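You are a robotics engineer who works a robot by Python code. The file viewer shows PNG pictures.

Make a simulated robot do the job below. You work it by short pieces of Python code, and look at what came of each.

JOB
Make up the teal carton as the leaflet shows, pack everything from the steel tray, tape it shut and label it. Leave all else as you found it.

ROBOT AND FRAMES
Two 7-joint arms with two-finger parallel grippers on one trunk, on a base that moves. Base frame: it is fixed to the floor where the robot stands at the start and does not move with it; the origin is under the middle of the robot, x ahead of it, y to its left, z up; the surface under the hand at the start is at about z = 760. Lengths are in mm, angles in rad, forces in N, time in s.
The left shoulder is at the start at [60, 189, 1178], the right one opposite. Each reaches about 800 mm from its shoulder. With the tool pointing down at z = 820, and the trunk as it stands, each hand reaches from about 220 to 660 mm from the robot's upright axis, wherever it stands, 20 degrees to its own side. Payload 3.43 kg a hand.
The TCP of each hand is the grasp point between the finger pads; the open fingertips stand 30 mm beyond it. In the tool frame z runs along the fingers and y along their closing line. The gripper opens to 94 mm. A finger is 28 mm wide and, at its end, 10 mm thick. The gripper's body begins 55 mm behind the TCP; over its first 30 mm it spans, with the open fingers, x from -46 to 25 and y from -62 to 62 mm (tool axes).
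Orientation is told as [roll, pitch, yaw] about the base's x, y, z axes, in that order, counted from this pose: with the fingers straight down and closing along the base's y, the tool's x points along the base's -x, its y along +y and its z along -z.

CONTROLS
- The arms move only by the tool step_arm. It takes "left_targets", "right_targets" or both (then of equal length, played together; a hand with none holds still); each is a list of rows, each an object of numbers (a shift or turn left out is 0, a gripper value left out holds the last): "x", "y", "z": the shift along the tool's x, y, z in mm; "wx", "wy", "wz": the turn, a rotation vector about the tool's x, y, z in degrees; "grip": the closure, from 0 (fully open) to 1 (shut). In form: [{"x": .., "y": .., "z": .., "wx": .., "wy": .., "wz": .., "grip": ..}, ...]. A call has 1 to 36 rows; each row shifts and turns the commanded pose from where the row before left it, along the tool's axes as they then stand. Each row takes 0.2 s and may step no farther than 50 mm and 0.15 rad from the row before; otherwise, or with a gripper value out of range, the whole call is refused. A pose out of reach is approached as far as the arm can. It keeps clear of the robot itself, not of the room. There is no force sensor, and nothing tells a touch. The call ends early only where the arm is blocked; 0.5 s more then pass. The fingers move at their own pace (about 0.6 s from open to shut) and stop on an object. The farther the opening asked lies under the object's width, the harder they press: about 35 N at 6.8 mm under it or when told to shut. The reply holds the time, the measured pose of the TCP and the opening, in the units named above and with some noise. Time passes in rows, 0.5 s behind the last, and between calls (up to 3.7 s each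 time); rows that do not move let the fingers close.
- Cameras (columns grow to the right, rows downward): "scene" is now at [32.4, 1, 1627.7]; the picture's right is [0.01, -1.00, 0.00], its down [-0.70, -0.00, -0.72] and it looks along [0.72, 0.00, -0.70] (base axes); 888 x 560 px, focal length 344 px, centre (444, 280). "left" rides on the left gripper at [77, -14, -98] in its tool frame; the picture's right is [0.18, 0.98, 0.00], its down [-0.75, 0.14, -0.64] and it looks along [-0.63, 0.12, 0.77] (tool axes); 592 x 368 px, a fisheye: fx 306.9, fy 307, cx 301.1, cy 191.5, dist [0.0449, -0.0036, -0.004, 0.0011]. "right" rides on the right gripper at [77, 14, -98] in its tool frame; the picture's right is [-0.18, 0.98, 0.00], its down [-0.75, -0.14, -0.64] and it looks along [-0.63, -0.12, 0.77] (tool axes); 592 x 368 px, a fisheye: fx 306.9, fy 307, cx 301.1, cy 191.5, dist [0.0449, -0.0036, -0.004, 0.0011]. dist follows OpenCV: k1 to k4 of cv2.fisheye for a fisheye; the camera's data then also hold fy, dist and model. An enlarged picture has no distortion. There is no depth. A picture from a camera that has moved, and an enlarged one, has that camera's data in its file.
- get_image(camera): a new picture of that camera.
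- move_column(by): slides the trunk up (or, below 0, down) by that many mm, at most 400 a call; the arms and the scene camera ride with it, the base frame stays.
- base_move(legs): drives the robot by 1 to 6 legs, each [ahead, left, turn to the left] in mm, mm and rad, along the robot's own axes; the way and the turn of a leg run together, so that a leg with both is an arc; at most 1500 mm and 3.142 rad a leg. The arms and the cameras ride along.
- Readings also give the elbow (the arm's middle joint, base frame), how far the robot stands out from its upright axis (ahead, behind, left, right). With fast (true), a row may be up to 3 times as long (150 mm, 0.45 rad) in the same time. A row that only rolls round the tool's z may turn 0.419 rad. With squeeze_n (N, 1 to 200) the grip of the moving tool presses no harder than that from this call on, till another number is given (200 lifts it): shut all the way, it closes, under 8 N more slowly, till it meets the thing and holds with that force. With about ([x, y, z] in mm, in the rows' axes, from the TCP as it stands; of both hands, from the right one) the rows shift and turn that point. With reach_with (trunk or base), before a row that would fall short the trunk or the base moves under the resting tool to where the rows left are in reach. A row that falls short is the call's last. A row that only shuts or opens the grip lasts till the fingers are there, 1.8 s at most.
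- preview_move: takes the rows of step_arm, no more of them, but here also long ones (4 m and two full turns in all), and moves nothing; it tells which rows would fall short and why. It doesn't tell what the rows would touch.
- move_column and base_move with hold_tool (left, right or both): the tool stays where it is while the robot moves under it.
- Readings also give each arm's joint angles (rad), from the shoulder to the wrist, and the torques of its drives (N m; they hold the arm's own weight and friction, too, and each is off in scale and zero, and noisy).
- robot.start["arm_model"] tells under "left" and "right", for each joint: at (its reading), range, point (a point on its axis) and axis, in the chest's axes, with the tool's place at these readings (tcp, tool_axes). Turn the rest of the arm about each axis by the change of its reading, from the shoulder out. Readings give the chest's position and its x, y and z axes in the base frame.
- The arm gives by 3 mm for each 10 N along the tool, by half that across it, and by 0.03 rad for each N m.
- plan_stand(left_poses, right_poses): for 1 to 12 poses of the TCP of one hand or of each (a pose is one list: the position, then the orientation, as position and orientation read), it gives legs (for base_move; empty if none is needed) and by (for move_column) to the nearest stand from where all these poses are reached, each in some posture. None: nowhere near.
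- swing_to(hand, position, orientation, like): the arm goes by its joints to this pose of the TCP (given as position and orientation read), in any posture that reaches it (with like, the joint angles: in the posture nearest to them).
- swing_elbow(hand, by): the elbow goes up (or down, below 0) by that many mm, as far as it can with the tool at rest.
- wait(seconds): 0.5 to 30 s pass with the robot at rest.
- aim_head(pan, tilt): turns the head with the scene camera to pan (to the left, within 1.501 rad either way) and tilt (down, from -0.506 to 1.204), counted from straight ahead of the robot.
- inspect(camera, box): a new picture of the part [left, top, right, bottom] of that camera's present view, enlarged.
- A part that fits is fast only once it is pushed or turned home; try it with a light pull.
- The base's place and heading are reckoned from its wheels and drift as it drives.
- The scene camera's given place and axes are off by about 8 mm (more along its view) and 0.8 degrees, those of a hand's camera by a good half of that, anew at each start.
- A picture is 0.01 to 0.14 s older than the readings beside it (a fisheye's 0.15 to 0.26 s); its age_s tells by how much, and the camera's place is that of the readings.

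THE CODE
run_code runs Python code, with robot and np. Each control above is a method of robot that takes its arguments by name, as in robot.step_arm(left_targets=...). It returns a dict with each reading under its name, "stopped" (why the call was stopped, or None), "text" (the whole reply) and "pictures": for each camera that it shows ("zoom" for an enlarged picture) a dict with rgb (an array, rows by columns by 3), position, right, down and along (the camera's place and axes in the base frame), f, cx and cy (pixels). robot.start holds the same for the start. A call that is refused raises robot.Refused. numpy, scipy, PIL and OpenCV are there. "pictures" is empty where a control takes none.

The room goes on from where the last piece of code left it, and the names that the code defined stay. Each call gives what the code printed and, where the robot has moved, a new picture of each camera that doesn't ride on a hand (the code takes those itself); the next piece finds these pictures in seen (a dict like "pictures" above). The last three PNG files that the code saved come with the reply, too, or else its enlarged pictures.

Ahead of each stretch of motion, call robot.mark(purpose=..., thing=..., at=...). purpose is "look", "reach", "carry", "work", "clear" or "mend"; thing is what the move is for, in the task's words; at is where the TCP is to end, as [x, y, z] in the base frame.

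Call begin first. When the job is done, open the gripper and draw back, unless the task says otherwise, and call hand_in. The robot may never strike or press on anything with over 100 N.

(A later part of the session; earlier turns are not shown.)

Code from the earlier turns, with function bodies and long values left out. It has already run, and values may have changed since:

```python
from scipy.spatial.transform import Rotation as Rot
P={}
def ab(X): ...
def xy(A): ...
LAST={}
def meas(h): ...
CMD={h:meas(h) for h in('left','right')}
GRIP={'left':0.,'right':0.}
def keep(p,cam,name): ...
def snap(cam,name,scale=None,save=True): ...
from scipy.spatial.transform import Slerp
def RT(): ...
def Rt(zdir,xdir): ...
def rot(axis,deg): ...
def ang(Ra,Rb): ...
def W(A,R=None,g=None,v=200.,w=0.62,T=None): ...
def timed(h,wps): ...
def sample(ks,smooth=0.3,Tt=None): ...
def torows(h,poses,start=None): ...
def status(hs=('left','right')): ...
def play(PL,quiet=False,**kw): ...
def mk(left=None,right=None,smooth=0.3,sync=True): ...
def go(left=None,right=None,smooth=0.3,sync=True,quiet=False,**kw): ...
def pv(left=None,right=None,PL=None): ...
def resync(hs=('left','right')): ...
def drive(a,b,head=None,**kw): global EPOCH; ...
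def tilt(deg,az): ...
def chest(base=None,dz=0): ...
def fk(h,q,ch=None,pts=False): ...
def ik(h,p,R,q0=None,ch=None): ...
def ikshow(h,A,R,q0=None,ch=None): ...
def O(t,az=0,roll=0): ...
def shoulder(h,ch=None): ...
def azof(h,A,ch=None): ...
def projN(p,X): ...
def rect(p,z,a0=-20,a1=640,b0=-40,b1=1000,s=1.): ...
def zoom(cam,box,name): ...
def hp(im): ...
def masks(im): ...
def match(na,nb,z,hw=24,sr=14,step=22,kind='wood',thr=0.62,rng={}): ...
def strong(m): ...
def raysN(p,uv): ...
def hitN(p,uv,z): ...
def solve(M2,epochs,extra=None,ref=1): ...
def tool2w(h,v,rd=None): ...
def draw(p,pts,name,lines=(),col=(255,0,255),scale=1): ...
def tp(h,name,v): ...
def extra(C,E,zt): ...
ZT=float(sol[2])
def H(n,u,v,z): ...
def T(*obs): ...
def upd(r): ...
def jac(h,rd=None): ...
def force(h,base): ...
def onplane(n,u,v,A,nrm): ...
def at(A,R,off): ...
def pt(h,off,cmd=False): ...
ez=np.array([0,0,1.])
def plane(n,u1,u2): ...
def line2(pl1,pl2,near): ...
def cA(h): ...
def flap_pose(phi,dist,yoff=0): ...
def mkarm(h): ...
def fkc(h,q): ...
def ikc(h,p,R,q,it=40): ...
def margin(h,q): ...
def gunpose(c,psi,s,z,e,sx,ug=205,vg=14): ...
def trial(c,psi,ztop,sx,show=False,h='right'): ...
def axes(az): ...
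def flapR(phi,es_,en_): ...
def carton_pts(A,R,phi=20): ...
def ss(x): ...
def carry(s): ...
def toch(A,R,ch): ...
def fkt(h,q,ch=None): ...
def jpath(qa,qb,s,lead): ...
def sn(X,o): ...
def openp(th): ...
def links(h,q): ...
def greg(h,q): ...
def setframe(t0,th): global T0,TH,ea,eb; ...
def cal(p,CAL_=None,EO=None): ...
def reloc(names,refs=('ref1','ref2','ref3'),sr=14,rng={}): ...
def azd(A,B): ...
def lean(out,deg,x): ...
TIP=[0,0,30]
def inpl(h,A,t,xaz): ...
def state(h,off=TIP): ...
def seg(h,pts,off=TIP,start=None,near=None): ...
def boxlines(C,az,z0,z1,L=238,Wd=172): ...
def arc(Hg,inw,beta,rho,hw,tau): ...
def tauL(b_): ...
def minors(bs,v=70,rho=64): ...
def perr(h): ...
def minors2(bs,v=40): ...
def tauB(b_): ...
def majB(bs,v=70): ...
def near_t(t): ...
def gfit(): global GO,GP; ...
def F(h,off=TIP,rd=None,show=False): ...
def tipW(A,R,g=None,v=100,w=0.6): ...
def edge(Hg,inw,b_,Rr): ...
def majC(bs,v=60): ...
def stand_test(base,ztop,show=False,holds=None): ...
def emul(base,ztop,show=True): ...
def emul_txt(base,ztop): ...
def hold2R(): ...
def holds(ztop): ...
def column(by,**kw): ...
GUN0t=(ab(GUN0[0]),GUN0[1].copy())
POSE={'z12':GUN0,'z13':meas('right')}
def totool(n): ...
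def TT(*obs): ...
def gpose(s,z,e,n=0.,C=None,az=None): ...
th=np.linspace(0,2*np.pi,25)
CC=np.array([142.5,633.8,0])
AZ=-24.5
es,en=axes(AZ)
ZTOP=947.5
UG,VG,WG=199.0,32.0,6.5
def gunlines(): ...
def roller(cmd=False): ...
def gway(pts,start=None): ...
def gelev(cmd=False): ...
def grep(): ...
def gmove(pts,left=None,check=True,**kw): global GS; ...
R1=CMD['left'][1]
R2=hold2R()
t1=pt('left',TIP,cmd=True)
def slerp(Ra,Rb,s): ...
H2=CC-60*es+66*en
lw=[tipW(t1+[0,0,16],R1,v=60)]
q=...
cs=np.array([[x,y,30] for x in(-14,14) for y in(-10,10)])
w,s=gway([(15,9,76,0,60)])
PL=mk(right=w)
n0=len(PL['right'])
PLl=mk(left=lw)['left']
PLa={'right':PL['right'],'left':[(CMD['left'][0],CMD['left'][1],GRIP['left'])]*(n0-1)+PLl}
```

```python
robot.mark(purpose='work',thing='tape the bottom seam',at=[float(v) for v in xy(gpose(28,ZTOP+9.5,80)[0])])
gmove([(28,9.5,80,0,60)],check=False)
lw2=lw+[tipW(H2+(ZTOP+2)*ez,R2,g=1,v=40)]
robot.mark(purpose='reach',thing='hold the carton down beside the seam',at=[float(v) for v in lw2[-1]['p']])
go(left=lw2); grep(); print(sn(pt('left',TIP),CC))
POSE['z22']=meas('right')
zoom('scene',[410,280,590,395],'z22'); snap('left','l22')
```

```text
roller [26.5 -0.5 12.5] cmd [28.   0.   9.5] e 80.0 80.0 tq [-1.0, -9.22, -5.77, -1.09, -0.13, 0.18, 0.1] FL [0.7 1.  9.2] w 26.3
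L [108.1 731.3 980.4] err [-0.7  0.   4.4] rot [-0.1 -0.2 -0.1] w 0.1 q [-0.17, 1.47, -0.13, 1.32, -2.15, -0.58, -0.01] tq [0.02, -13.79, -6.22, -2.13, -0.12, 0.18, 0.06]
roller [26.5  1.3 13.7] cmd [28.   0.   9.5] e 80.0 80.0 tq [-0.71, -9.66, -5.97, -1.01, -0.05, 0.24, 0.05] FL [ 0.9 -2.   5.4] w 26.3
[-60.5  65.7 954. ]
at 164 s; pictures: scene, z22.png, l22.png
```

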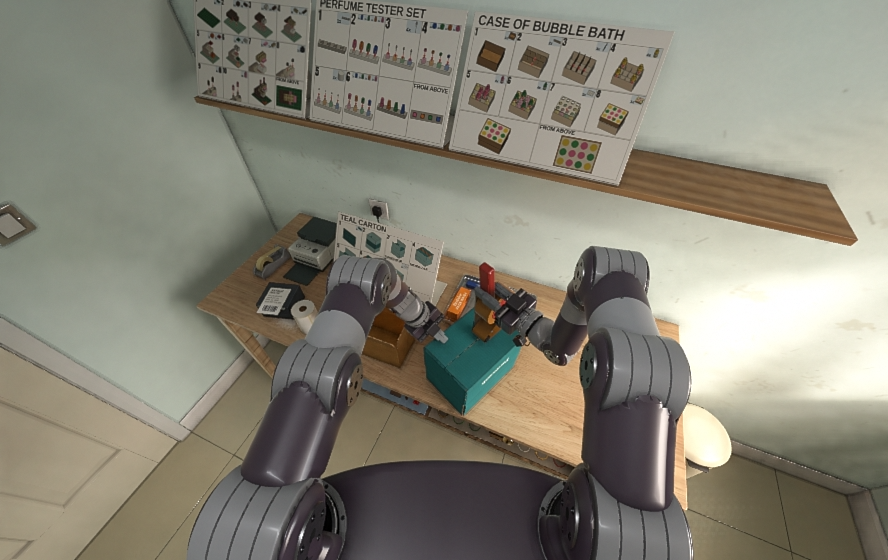

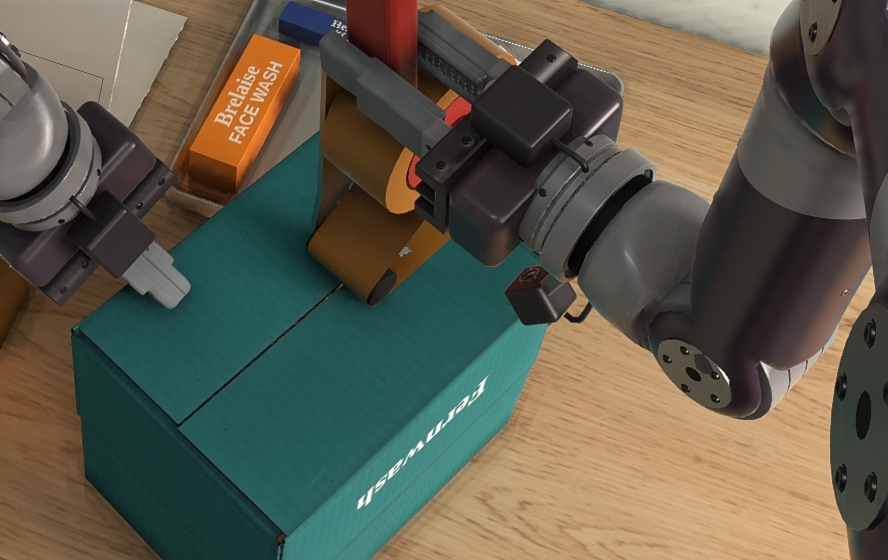

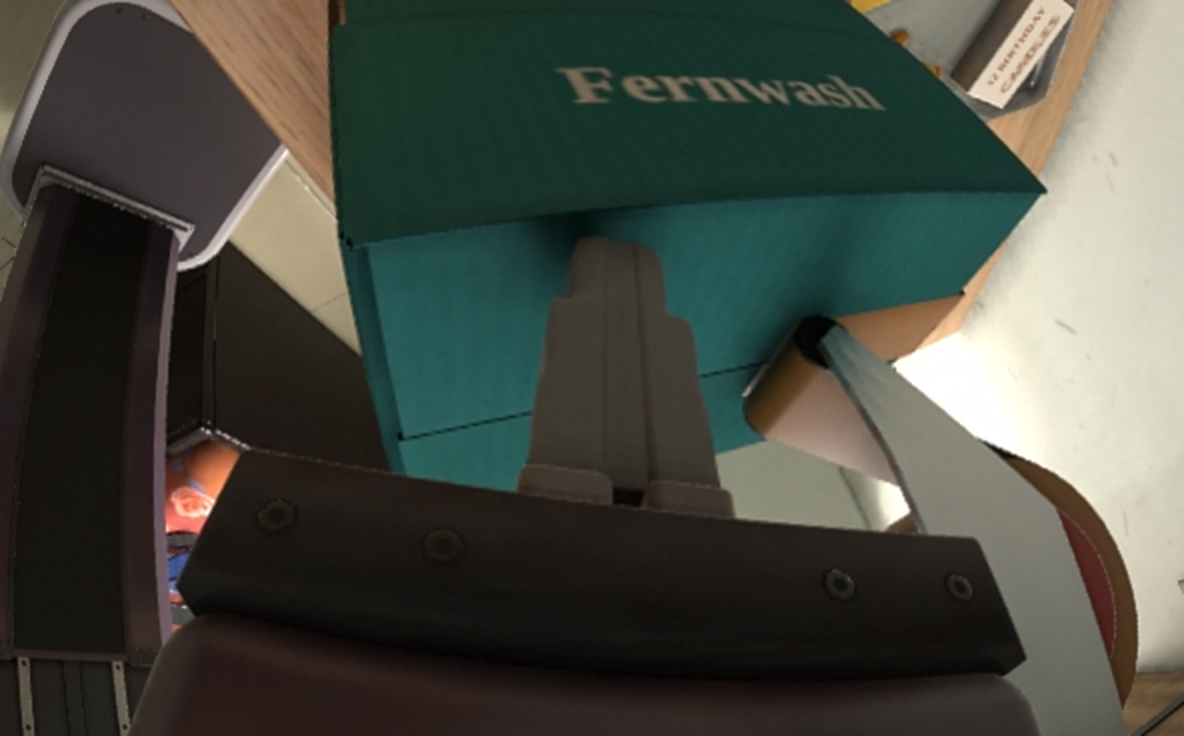

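```python
Lp=ab(CMD['left'][0])
pts=[(-10,9,68,0,70),(-60,8.5,54,0,70),(-112,8,42,0,65),(-121,7,41,0,35),(-127,2.5,40,0,35),(-129.5,-4,40,0,35),(-129.5,-16,40,0,35)]
w,s=gway(pts+[(-129.5,-55,40,0,40),(-129.5,-55,65,0,40)]); pv(right=w)
robot.mark(purpose='work',thing='tape the bottom seam',at=[float(v) for v in xy(gpose(-129.5,ZTOP-16,40)[0])])
w,s=gway(pts); PL=mk(left=[W(Lp-[0,0,2.5],None,v=20)],right=w,sync=False)
play(PL); GS=s; grep(); print(F('right',[UG,VG,WG]))
POSE['z23']=meas('right')
zoom('scene',[390,290,570,405],'z23'); snap('left','l23')
```

```text
rows 27 every row is in reach
L [107.1 734.6 979. ] err [-1.7  3.4  5.5] rot [-0.2 -0.4 -0.2] w 0.1 q [-0.17, 1.52, -0.2, 1.34, -2.15, -0.58, -0.01] tq [-0.36, -11.99, -4.6, -1.57, -0.17, 0.6, 0.03]
R [ -99.8  736.7 1084. ] err [-1.7  0.5  0.1] rot [ 0.4  1.1 -0.1] w 26.0 q [-0.79, 0.96, 1.1, 1.4, 0.04, -1.9, -0.84] tq [0.51, -10.86, -6.02, -1.08, 0.71, -2.61, -0.99]
roller [-134.5   -0.7  -18.7] cmd [-129.5    0.   -16. ] e 41.2 40.0 tq [0.51, -10.86, -6.02, -1.08, 0.71, -2.61, -0.99] FL [-0.7 -1.4 10.8] w 26.0
[-0.8  1.4 -5.7]
at 169 s; pictures: scene, z23.png, l23.png
```

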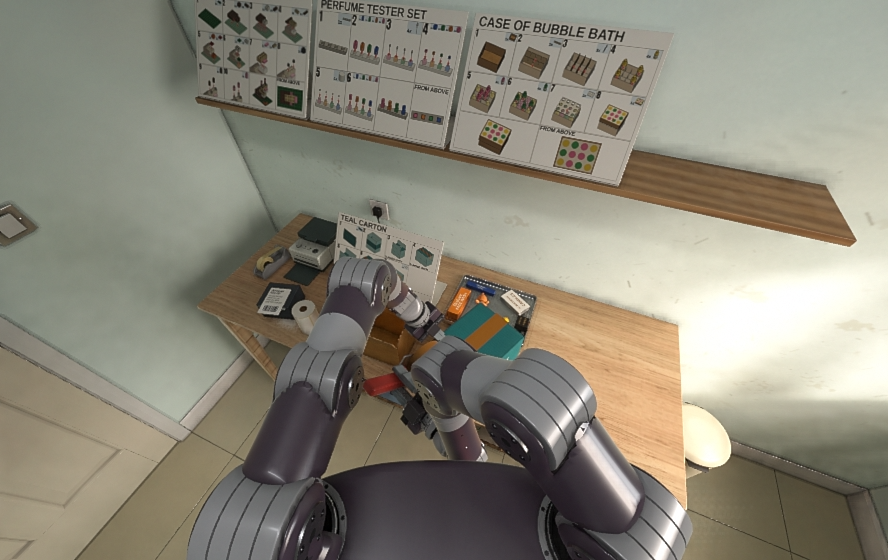

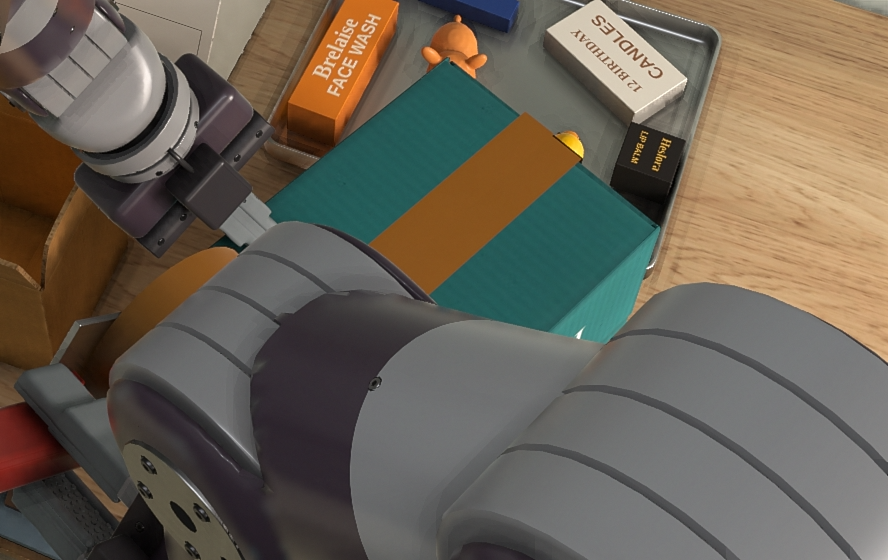

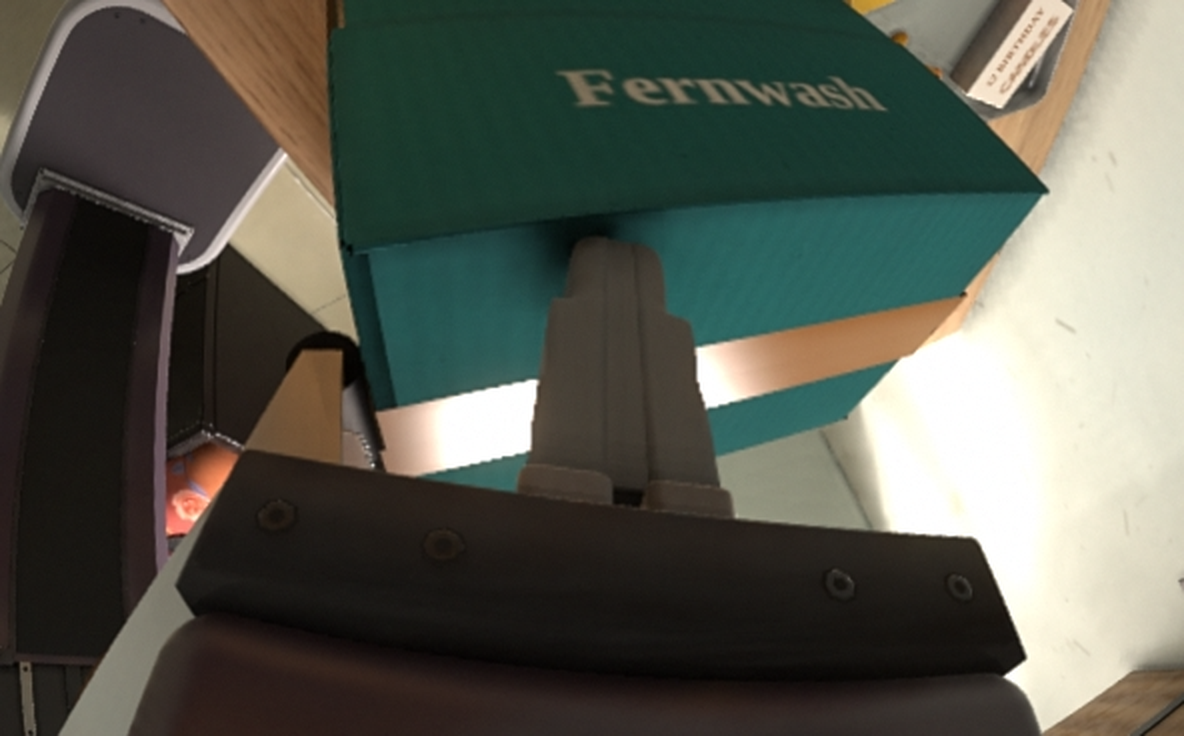

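```python
robot.mark(purpose='work',thing='tape down the near wall and cut the tape',at=[float(v) for v in xy(gpose(-129.5,ZTOP-52,54)[0])])
gmove([(-129.5,-52,40,0,40),(-129.5,-52,54,0,40)],check=True); print(F('right',[UG,VG,WG]))
POSE['z24']=meas('right')
snap('left','l24'); zoom('left',[110,130,270,230],'l24z')
```

```text
rows 9 every row is in reach
roller [-135.5   -1.5  -53.7] cmd [-129.5    0.   -52. ] e 55.7 54.0 tq [1.66, -10.78, -6.29, -1.48, 0.68, -2.51, -1.31] FL [-0.  -1.6 10.1] w 26.0
[-2.2  2.3 -5.8]
at 171 s; pictures: scene, l24.png, l24z.png
```

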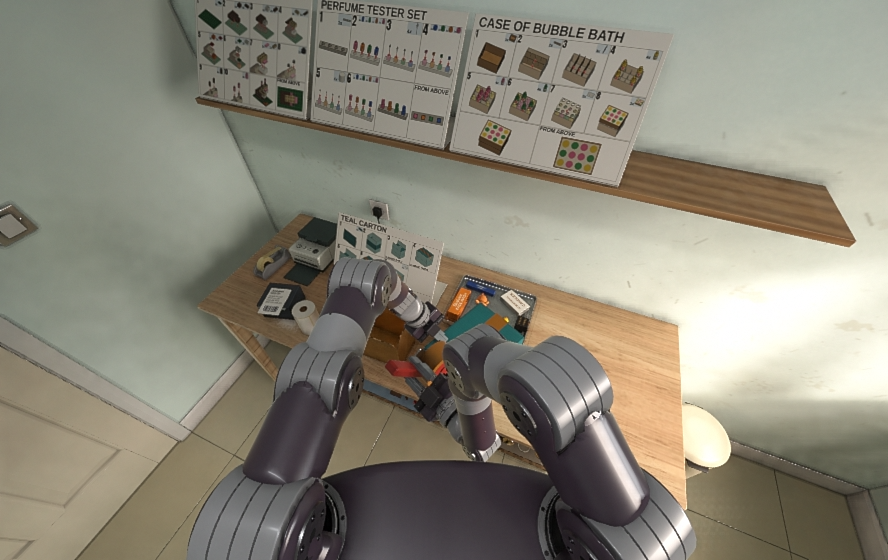

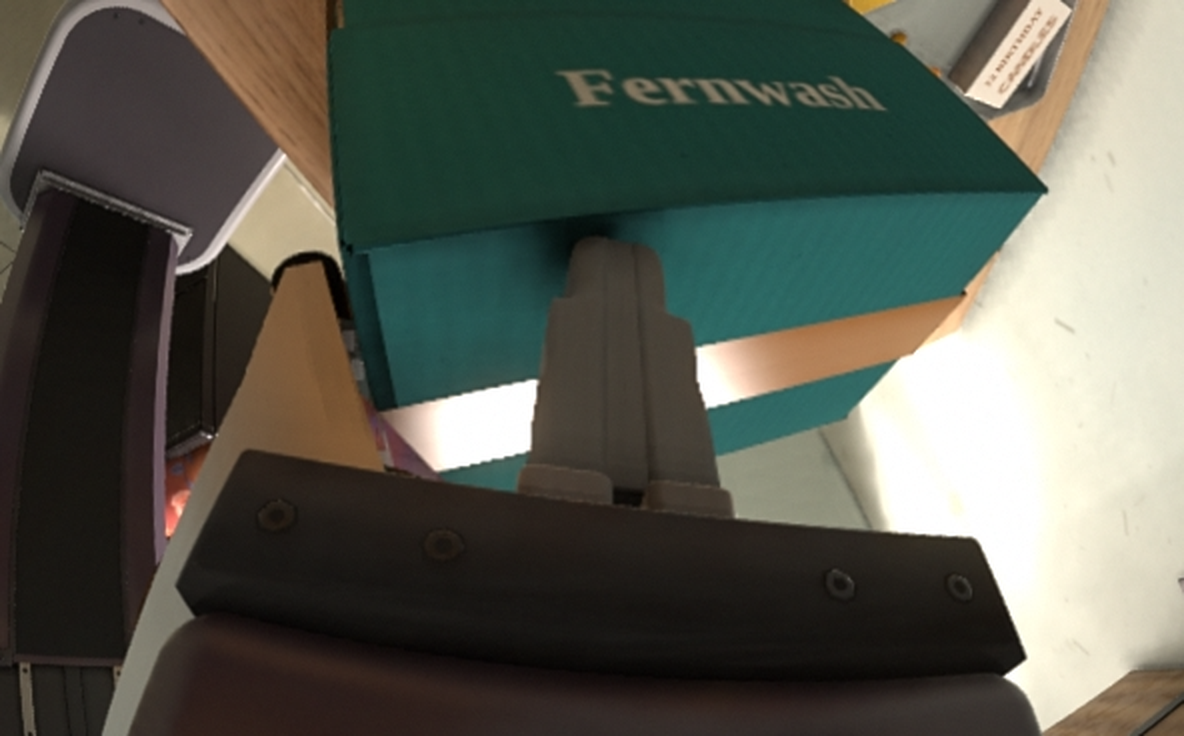

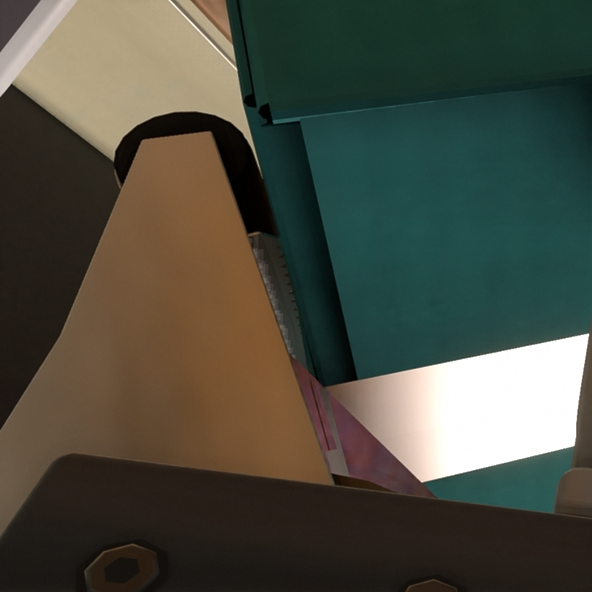

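```python
gmove([(-131.5,-53,63,0,30)],check=False); print(F('right',[UG,VG,WG]))
zoom('left',[110,110,250,230],'l25z')
gmove([(-143,-55,63,0,30)],check=False); print(F('right',[UG,VG,WG]))
snap('left','l26'); zoom('left',[110,110,250,230],'l26z')
```

```text
roller [-143.1   -1.1  -51.7] cmd [-131.5    0.   -53. ] e 64.9 63.0 tq [4.95, -8.18, -5.13, -1.05, 2.04, 0.59, -1.58] FL [ 4.  -3.1  7.5] w 26.0
[-11.1   1.   13.4]
roller [-146.3   -0.4  -55.1] cmd [-143.    0.  -55.] e 63.5 63.0 tq [-0.29, -10.55, -5.93, -1.04, 0.2, -2.22, -0.43] FL [-0.2 -1.5 10.7] w 26.0
[-0.2  1.4 -4.3]
at 173 s; pictures: scene, l25z.png, l26.png, l26z.png
```

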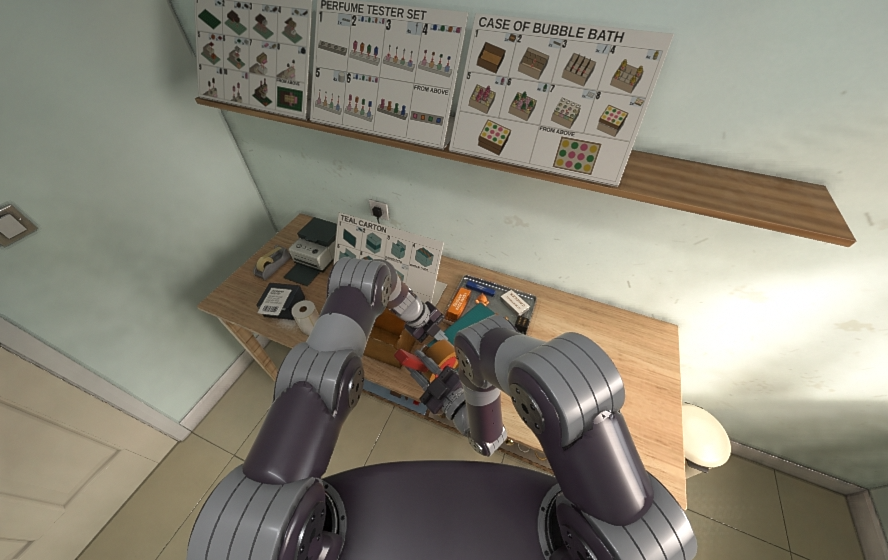

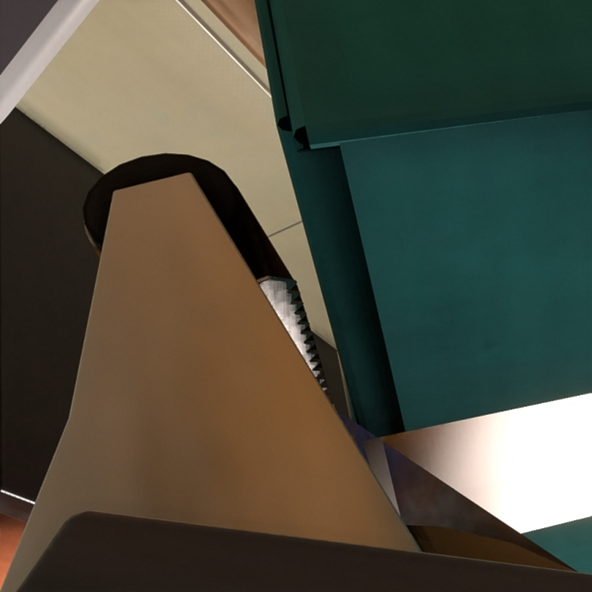

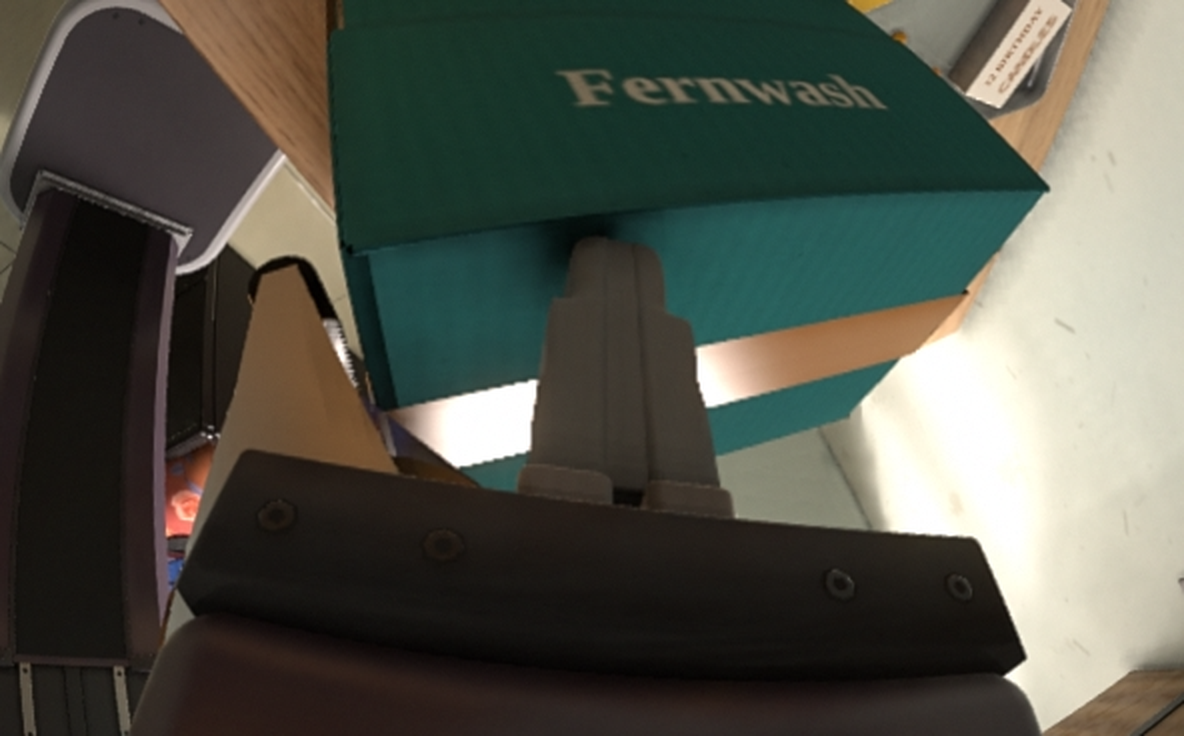

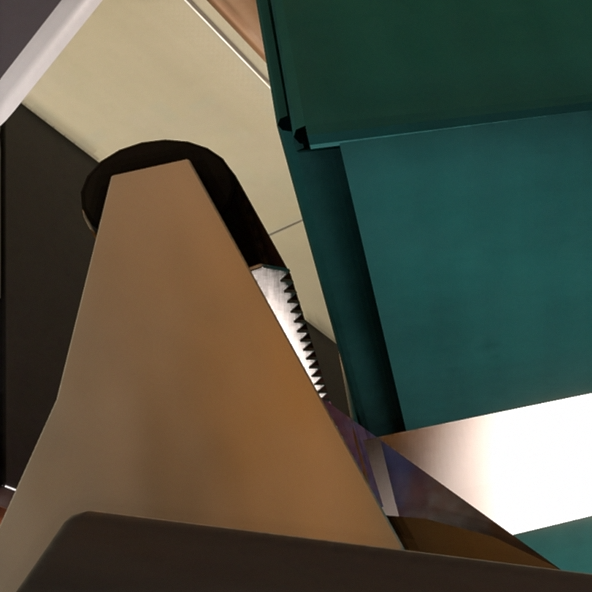

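```python
robot.mark(purpose='clear',thing='tape gun',at=[float(v) for v in xy(gpose(-170,ZTOP-35,63)[0])])
gmove([(-170,-35,63,0,50)],check=True); print(F('right',[UG,VG,WG]))
snap('left','l27'); zoom('left',[70,110,230,250],'l27z'); snap('right','r27')
```

```text
rows 5 every row is in reach
roller [-172.6   -1.3  -36. ] cmd [-170.    0.  -35.] e 63.5 63.0 tq [0.06, -10.22, -6.65, -1.67, -0.03, -2.88, -0.39] FL [ 0.1 -1.5 10.5] w 26.0
[ 1.   1.  -7.3]
at 175 s; pictures: scene, l27.png, l27z.png, r27.png
```

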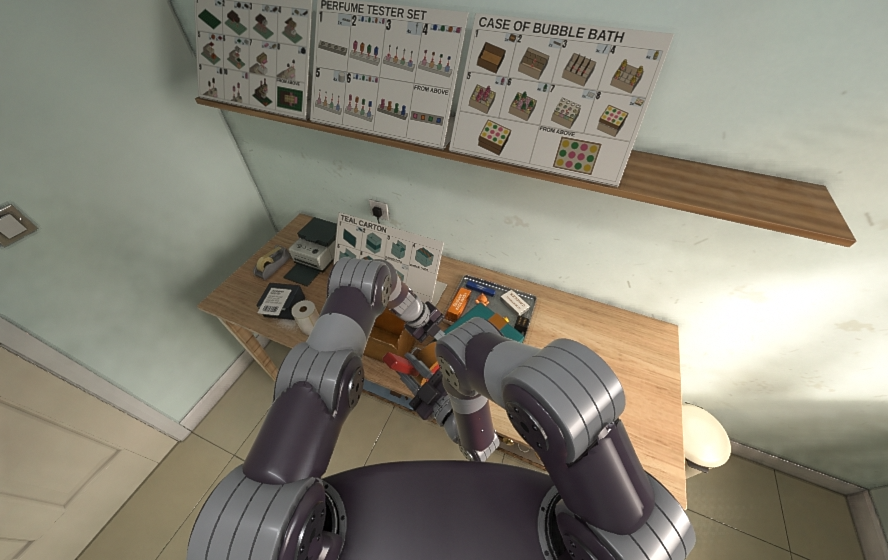

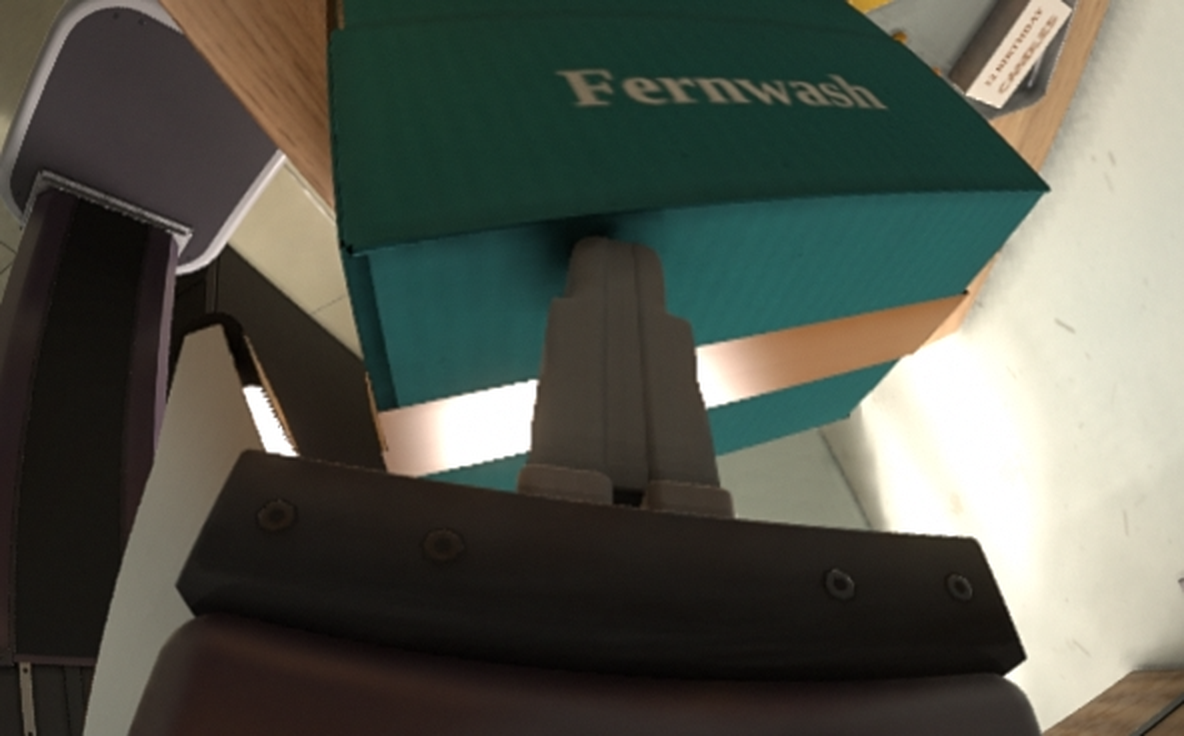

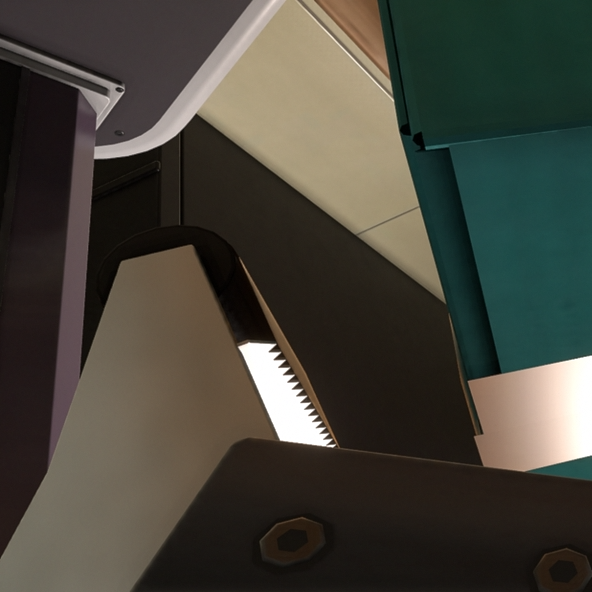

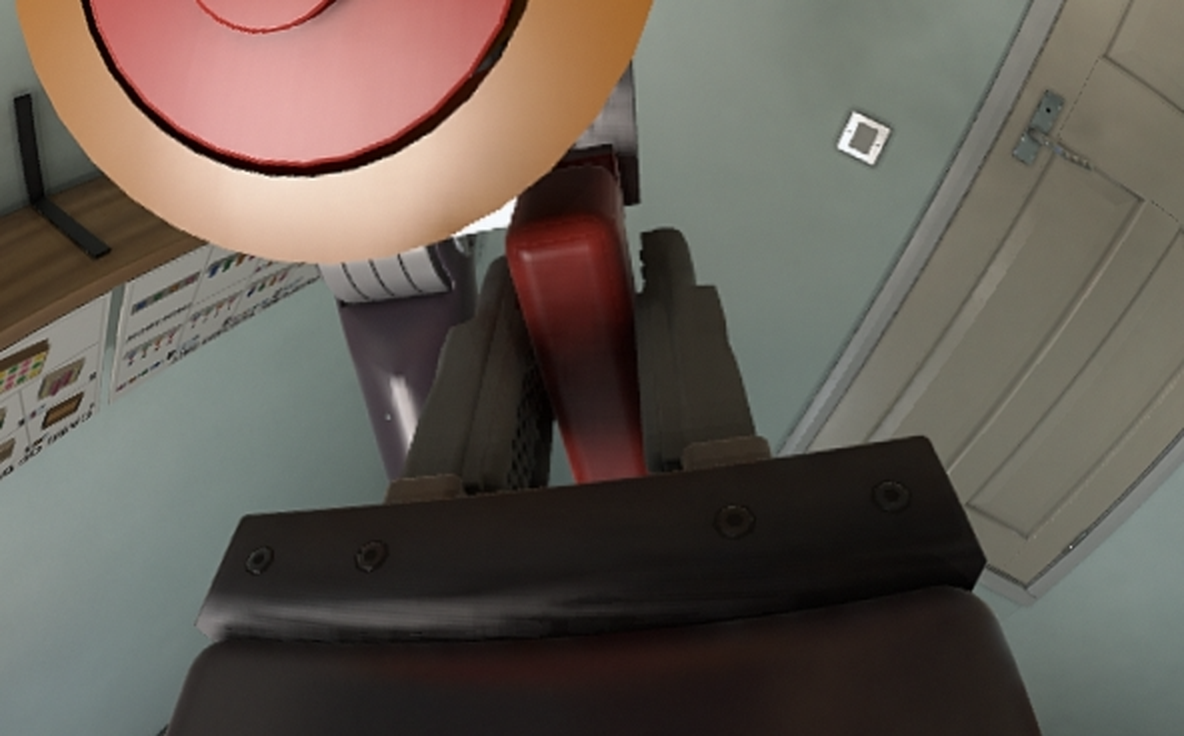

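```python
draw(cal(P['l27z']),[xy(CC-122.5*es+24*en+(ZTOP-d)*ez) for d in(0,10,20,30,40,50,60)],'ov27',scale=1.5)
HOME=GUN0t[0].copy(); RH=Rt(-ez,axes(94.3)[0])
q0=np.array(LAST['right_joint angles']); print(q0)
for A in (HOME,HOME+[0,20,0],HOME+[-20,20,0]):
    qh,er,J=ikc('right',*toch(A,RH,chest()),np.array([0.2,1.9,-0.1,0.9,0,0.4,1.0])); print(qh.round(2).tolist(),er)
qa,er,J=ikc('right',*toch(HOME+[0,0,70],RH,chest()),qh); print(qa.round(2).tolist())
def gunpts():
    Q=[]
    for w in(-22,0,35):
        Q+=[[UG+13*np.cos(t),VG+13*np.sin(t),w] for t in th[::3]]+[[94.5+54*np.cos(t),-28+54*np.sin(t),w] for t in th[::2]]+[[186,9,w],[150,-30,w],[150,25,w],[20,-45,w],[20,15,w]]
    Q+=[[-92,y,z] for y in(-13,13) for z in(-10,22)]
    Q+=[[x,y,z] for x in(-46,25) for y in(-62,62) for z in(-55,-100)]+[[97,y,z] for y in(-5,33) for z in(-80,-115)]
    return np.array(Q,float)
GP_=gunpts()
def boxdist(X,C,az,L,Wd,z0,z1):
    s_,n_=axes(az); D=X-np.r_[C[:2],0]; d=np.stack([np.abs(D@s_)-L/2,np.abs(D@n_)-Wd/2,np.abs(X[:,2]-(z0+z1)/2)-(z1-z0)/2],1)
    return (np.linalg.norm(np.maximum(d,0),axis=1)+np.minimum(d.max(1),0)).min()
def tpts(A,R,Q): return A+Q@(RT().T@R).T
lead=[(0,.8),(.1,1),(0,1),(.2,1),(0,1),(.1,1),(0,1)]
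for s in np.linspace(0,1,15):
    q=jpath(q0,qa,s,lead); A,R=fkt('right',q); X=tpts(A,R,GP_)
    print([round(float(x),2) for x in q],A.round(0),round(boxdist(X,CC,AZ,245,176,761,950)),X[:,2].min().round(0),X[:,0].max().round(0))
```

```text
[-0.6  0.8  1.2  1.4 -0.1 -1.9 -0.5]
[0.76, 2.19, -0.19, 0.4, -0.0, 0.73, 1.12] 3.0819134164405937
[0.72, 2.1, -0.09, 0.46, -0.0, 0.67, 1.16] 9.227576911731675e-09
[0.74, 1.93, 0.04, 0.67, -0.0, 0.5, 1.15] 1.797546735911271e-13
[0.76, 1.66, 0.11, 0.86, -0.0, 0.51, 1.12]
[-0.64, 0.85, 1.18, 1.41, -0.13, -1.86, -0.5] [ -73.  723. 1105.] 35 901.0 52.0
[-0.51, 0.85, 1.11, 1.41, -0.12, -1.86, -0.39] [ -11.  717. 1128.] -7 918.0 107.0
[-0.39, 0.88, 1.03, 1.41, -0.11, -1.75, -0.27] [  45.  695. 1112.] -45 899.0 146.0
[-0.26, 0.95, 0.95, 1.4, -0.1, -1.56, -0.16] [  93.  659. 1072.] -75 855.0 172.0
[-0.14, 1.01, 0.88, 1.35, -0.09, -1.37, -0.04] [ 143.  619. 1039.] -74 826.0 199.0
[-0.01, 1.08, 0.8, 1.3, -0.08, -1.19, 0.08] [ 185.  570. 1009.] -51 804.0 245.0
[0.11, 1.14, 0.72, 1.25, -0.07, -1.0, 0.19] [217. 512. 980.] -28 790.0 288.0
[0.24, 1.21, 0.65, 1.2, -0.06, -0.81, 0.31] [238. 449. 954.] 7 782.0 315.0
[0.36, 1.27, 0.57, 1.16, -0.05, -0.62, 0.42] [248. 384. 931.] 34 780.0 329.0
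[0.49, 1.34, 0.49, 1.11, -0.05, -0.43, 0.54] [245. 317. 911.] 62 782.0 325.0
[0.61, 1.4, 0.42, 1.06, -0.04, -0.24, 0.66] [232. 253. 894.] 92 788.0 303.0
[0.74, 1.47, 0.34, 1.01, -0.03, -0.06, 0.77] [208. 193. 881.] 123 796.0 264.0
[0.76, 1.53, 0.27, 0.96, -0.02, 0.13, 0.89] [195. 184. 872.] 119 804.0 253.0
[0.76, 1.59, 0.19, 0.91, -0.01, 0.32, 1.0] [185. 188. 867.] 108 816.0 248.0
[0.76, 1.66, 0.11, 0.86, -0.0, 0.51, 1.12] [174. 193. 866.] 100 831.0 239.0
at 175 s; pictures: ov27.png
```

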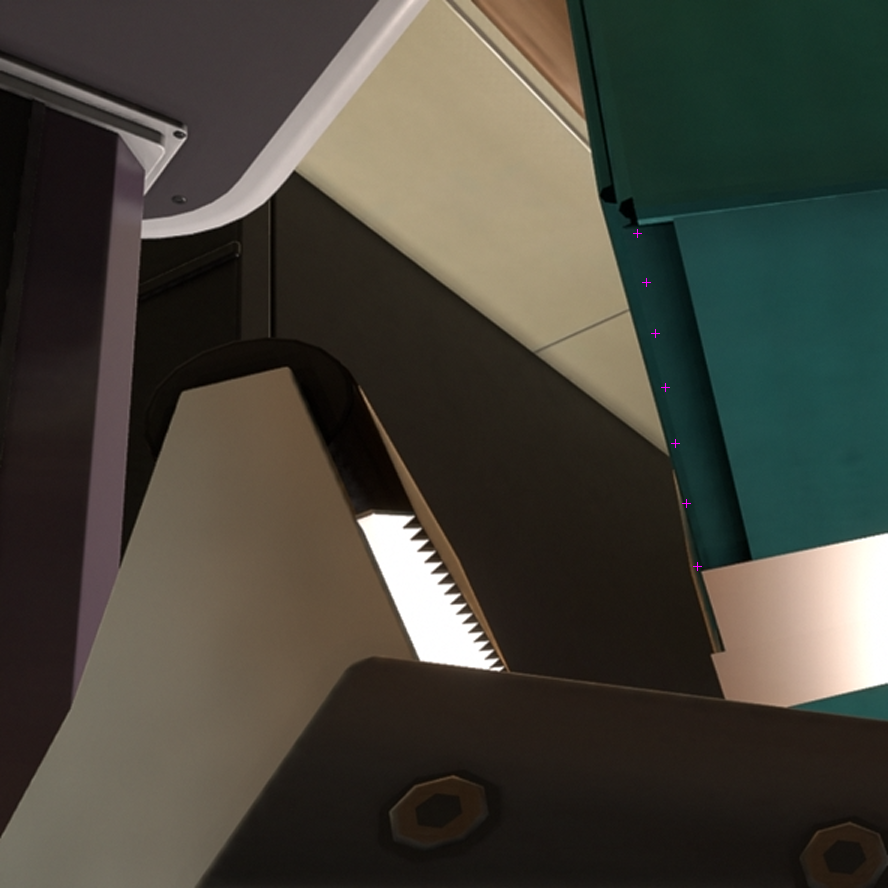

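```python
zoom('scene',[320,200,470,380],'z28')
def fpose(h,X0,az,phi,gam,gap=0.,s0=0.):
    sg=1 if h=='left' else -1; s_,n_=axes(az); f=np.radians(phi); g=np.radians(gam)
    k=np.cos(f)*ez+np.sin(f)*s_; sv=np.cos(f)*s_-np.sin(f)*ez
    R=Rt(-sg*np.cos(g)*n_-np.sin(g)*k,-sg*np.sin(g)*n_+np.cos(g)*k); e=11. if gam>0 else -11.
    return at(np.array(X0,float)+s0*sv+sg*(87.5+3+gap)*n_+(e+3*g)*k,R,[e,0,27]),R
def ftraj(C1,az1,g0=(50,45),g1=(45,45),Cm=(110,540,1020),azm=-8,N=24):
    out=[]; X0=CC+(ZTOP-66)*ez; X1=np.r_[C1,ZT+66]
    for t in np.linspace(0,1,N+1):
        phi=180*np.clip((t-.17)/.68,0,1); up=np.clip(t/.3,0,1); dn=np.clip((t-.72)/.28,0,1)
        hz=np.clip((t-.03)/.3,0,1); hd=np.clip((t-.62)/.3,0,1)
        X=X0+(np.array(Cm)-X0)*[hz,hz,up]+(X1-np.array(Cm))*[hd,hd,dn]; az=AZ+(azm-AZ)*hz+(az1-azm)*hd
        c=np.cos(np.radians(phi)); out.append((X,az,phi,[(g0[i] if c>0 else g1[i])*c for i in(0,1)]))
    return out
def ftest(base,tr,show=False):
    ch=chest(base); res={}
    for i,h in enumerate(('left','right')):
        q=np.array([0,1.2,.3,1.3,-1.3,-.8,-2.0]); ms=[]; qs=[]
        for j,(X,az,phi,g) in enumerate(tr):
            q,er,J=ikc(h,*toch(*fpose(h,X,az,phi,g[i]),ch),q,40 if j==0 else 14); ms.append((margin(h,q)-[0,0,0,.3,0,0,0]).min() if er<1 else -1); qs.append(q.copy())
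            if show and j%3==0: print(h[0],round(phi),q.round(2).tolist(),round(er,1),ab(ch[1]@J[5]+ch[0]).round(0),ab(ch[1]@J[3]+ch[0]).round(0))
        res[h]=(round(float(min(ms)),2),qs)
    return res
tr=ftraj((148,560),-22)
for cz in (1366,1300,1240,1180):
    r=ftest((-290,545,cz,0),tr,show=cz==1240); print(cz,r['left'][0],r['right'][0])
```

```text
1366 -1.0 -1.0
1300 0.26 -1.0
l 0 [0.26, 1.27, 0.21, 1.07, -2.57, -1.16, -2.64] 0.0 [ 245.  860. 1066.] [  70.  813. 1270.]
l 0 [0.23, 0.97, 0.32, 1.33, -2.47, -1.06, -2.64] 0.0 [ 214.  838. 1123.] [  53.  801. 1340.]
l 21 [0.15, 0.94, 0.25, 1.34, -2.54, -1.3, -2.17] 0.0 [ 236.  803. 1160.] [  53.  776. 1361.]
l 54 [0.18, 1.19, 0.18, 1.2, -2.36, -1.68, -1.72] 0.0 [ 245.  822. 1088.] [  73.  790. 1297.]
l 87 [0.31, 1.23, 0.25, 1.39, -2.04, -1.69, -1.38] 0.0 [ 164.  858. 1020.] [  64.  827. 1272.]
l 120 [0.38, 0.97, 0.36, 1.8, -1.75, -1.38, -1.06] 0.0 [  76.  857. 1067.] [  40.  843. 1336.]
l 154 [0.27, 0.84, 0.23, 1.84, -1.88, -1.01, -0.3] 0.0 [ 126.  832. 1138.] [  32.  806. 1392.]
l 180 [0.15, 1.22, 0.07, 1.36, -2.36, -1.09, 0.49] 0.0 [ 232.  804. 1083.] [  76.  780. 1305.]
l 180 [0.14, 1.51, 0.09, 1.02, -2.4, -1.13, 0.51] 0.0 [246. 803. 996.] [  81.  779. 1212.]
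r 0 [-0.15, 0.37, 1.45, 1.21, -1.1, -0.73, -2.98] 2.9 [  34.  395. 1051.] [ -31.  386. 1316.]
r 0 [-0.0, 0.24, 1.28, 1.46, -1.4, -0.74, -2.9] 0.0 [  46.  357. 1109.] [ -35.  356. 1369.]
r 21 [0.19, 0.46, 0.86, 1.48, -2.08, -1.03, -2.28] 0.0 [ 117.  289. 1146.] [  -4.  312. 1389.]
r 54 [0.32, 0.84, 0.67, 1.28, -2.18, -1.51, -1.84] 0.0 [ 152.  228. 1082.] [  32.  268. 1323.]
r 87 [0.42, 0.93, 0.72, 1.43, -1.89, -1.59, -1.56] 0.0 [  74.  219. 1021.] [  26.  240. 1288.]
r 120 [0.46, 0.69, 0.81, 1.83, -1.51, -1.38, -1.27] 0.0 [ -12.  246. 1067.] [   3.  239. 1339.]
r 154 [0.25, 0.46, 0.73, 2.07, -1.14, -1.0, -0.71] 0.0 [  -7.  299. 1138.] [  -9.  299. 1411.]
r 180 [0.16, 0.77, 0.58, 1.86, -1.31, -0.8, -0.1] 0.0 [  53.  310. 1083.] [  38.  313. 1355.]
r 180 [0.14, 1.04, 0.64, 1.62, -1.19, -0.83, -0.2] 0.0 [ 50. 317. 996.] [  56.  316. 1269.]
1240 0.26 -1.0
1180 0.23 0.04
at 175 s; pictures: z28.png
```

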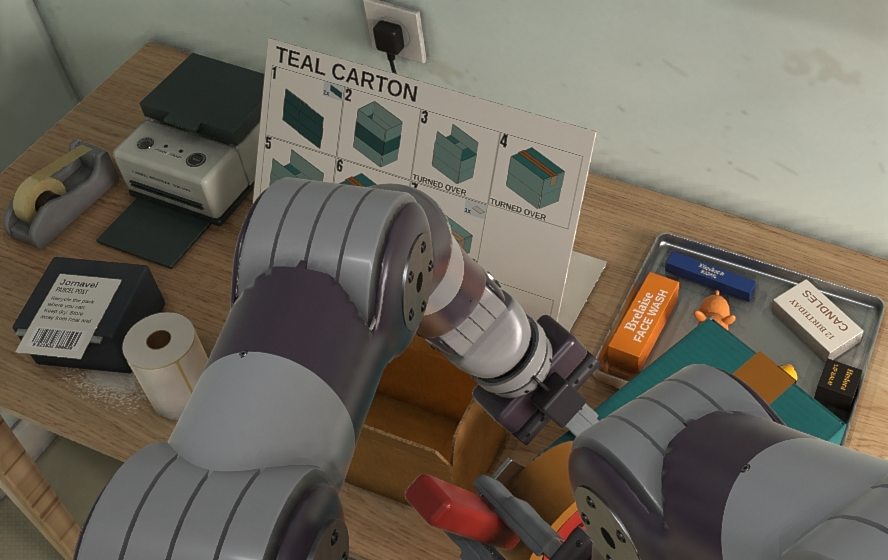

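```python
import time; t0=time.time()
tr=ftraj((148,560),-22,N=16)
for hd in (0,-10,-20):
  for a in (-300,-350):
    for b in (560,630,700):
      row=[]
      for cz in (1240,1180):
        r=ftest((a,b,cz,np.radians(hd)),tr)
        qh,er,J=ikc('right',*toch(HOME,RH,chest((a,b,cz,np.radians(hd)))),np.array([0.2,1.5,0.1,1.1,0,0.4,1.0]))
        row.append((r['left'][0],r['right'][0],round(float((margin('right',qh)-[0,0,0,.3,0,0,0]).min()),2)))
      print(hd,a,b,row)
print(time.time()-t0)
print([k for k in P if P[k]['cam']=='scene'])
```

```text
0 -300 560 [(0.25, -1.0, 0.56), (0.23, 0.06, 0.54)]
0 -300 630 [(0.33, 0.02, 0.43), (0.27, 0.07, 0.42)]
0 -300 700 [(0.37, 0.05, 0.2), (0.28, 0.08, 0.24)]
0 -350 560 [(0.03, 0.08, 0.35), (0.13, 0.12, 0.36)]
0 -350 630 [(0.11, 0.09, 0.17), (0.23, 0.13, 0.22)]
0 -350 700 [(-1.0, 0.09, -0.21), (0.31, 0.09, 0.02)]
-10 -300 560 [(0.3, 0.07, 0.44), (0.22, 0.09, 0.43)]
-10 -300 630 [(0.27, 0.08, 0.29), (0.18, 0.1, 0.31)]
-10 -300 700 [(0.27, 0.08, -0.03), (0.17, 0.11, 0.1)]
-10 -350 560 [(0.2, 0.14, 0.17), (0.18, 0.22, 0.21)]
-10 -350 630 [(0.28, 0.15, 0.04), (0.27, 0.19, 0.03)]
-10 -350 700 [(0.35, 0.05, 0.16), (0.34, 0.05, 0.14)]
-20 -300 560 [(0.23, 0.1, 0.27), (0.17, 0.17, 0.29)]
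-20 -300 630 [(0.21, 0.1, 0.04), (0.11, 0.18, 0.14)]
-20 -300 700 [(0.2, 0.09, 0.14), (0.1, 0.08, 0.02)]
-20 -350 560 [(0.24, 0.27, 0.1), (0.21, 0.27, 0.02)]
-20 -350 630 [(0.32, 0.15, 0.16), (0.24, 0.14, 0.12)]
-20 -350 700 [(0.32, -1.0, 0.17), (0.23, -1.0, 0.18)]
13.73213505744934
Traceback (most recent call last):
  File "code128", line 13, in <module>
    print([k for k in P if P[k]['cam']=='scene'])
                           ~~~~^^^^^^^
KeyError: 'cam'
at 175 s; pictures: none, as the robot has not moved
```

```python
def onb(n,u,v,b):
    A=H(n,u,v,761); B=H(n,u,v,1000); return A+(B-A)*(b-A[1])/(B[1]-A[1])
print('leaflet',onb('z28',597,130,848),onb('z28',555,315,848),onb('z28',597,130,870),onb('z28',555,315,870))
print('top corner',T(('z28',597,130),('s15',443,242)))
print('brown bottom',H('z16',78,335,761),H('l15',995/2,13/2,761),H('l15',940/2,185/2,761))
for uv in [(1025,428),(1110,158),(1160,272)]:
    for z in (860,900,930): print(uv,H('l15',uv[0]/2,uv[1]/2,z))
for uv in [(457,470),(475,400),(452,500)]:
    for z in (860,900,930): print(uv,H('z28',*uv,z))
```

```text
leaflet [ 430.2  848.  1021.4] [307.1 848.  839.5] [485.3 870.  967.2] [353.7 870.  772.8]
top corner (array([-103.8,  634.4, 1546. ]), [0.8, 0.8])
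brown bottom [ 67.4 854.  761. ] [ 69.5 851.5 761. ] [185.1 856.2 761. ]
(1025, 428) [310.6 949.5 860. ]
(1025, 428) [238.2 893.6 900. ]
(1025, 428) [183.9 851.7 930. ]
(1110, 158) [ 83.1 871.  860. ]
(1110, 158) [ 57.9 831.4 900. ]
(1110, 158) [ 39.  801.7 930. ]
(1160, 272) [145.  948.2 860. ]
(1160, 272) [106.9 892.6 900. ]
(1160, 272) [ 78.4 850.9 930. ]
(457, 470) [ 75.8 853.1 860. ]
(457, 470) [ 56.9 839.4 900. ]
(457, 470) [ 42.8 829.1 930. ]
(475, 400) [157.  873.6 860. ]
(475, 400) [134.7 859.  900. ]
(475, 400) [118.  848.1 930. ]
(452, 500) [ 44.3 842.4 860. ]
(452, 500) [ 26.8 829.2 900. ]
(452, 500) [ 13.6 819.2 930. ]
at 175 s; pictures: none, as the robot has not moved
```

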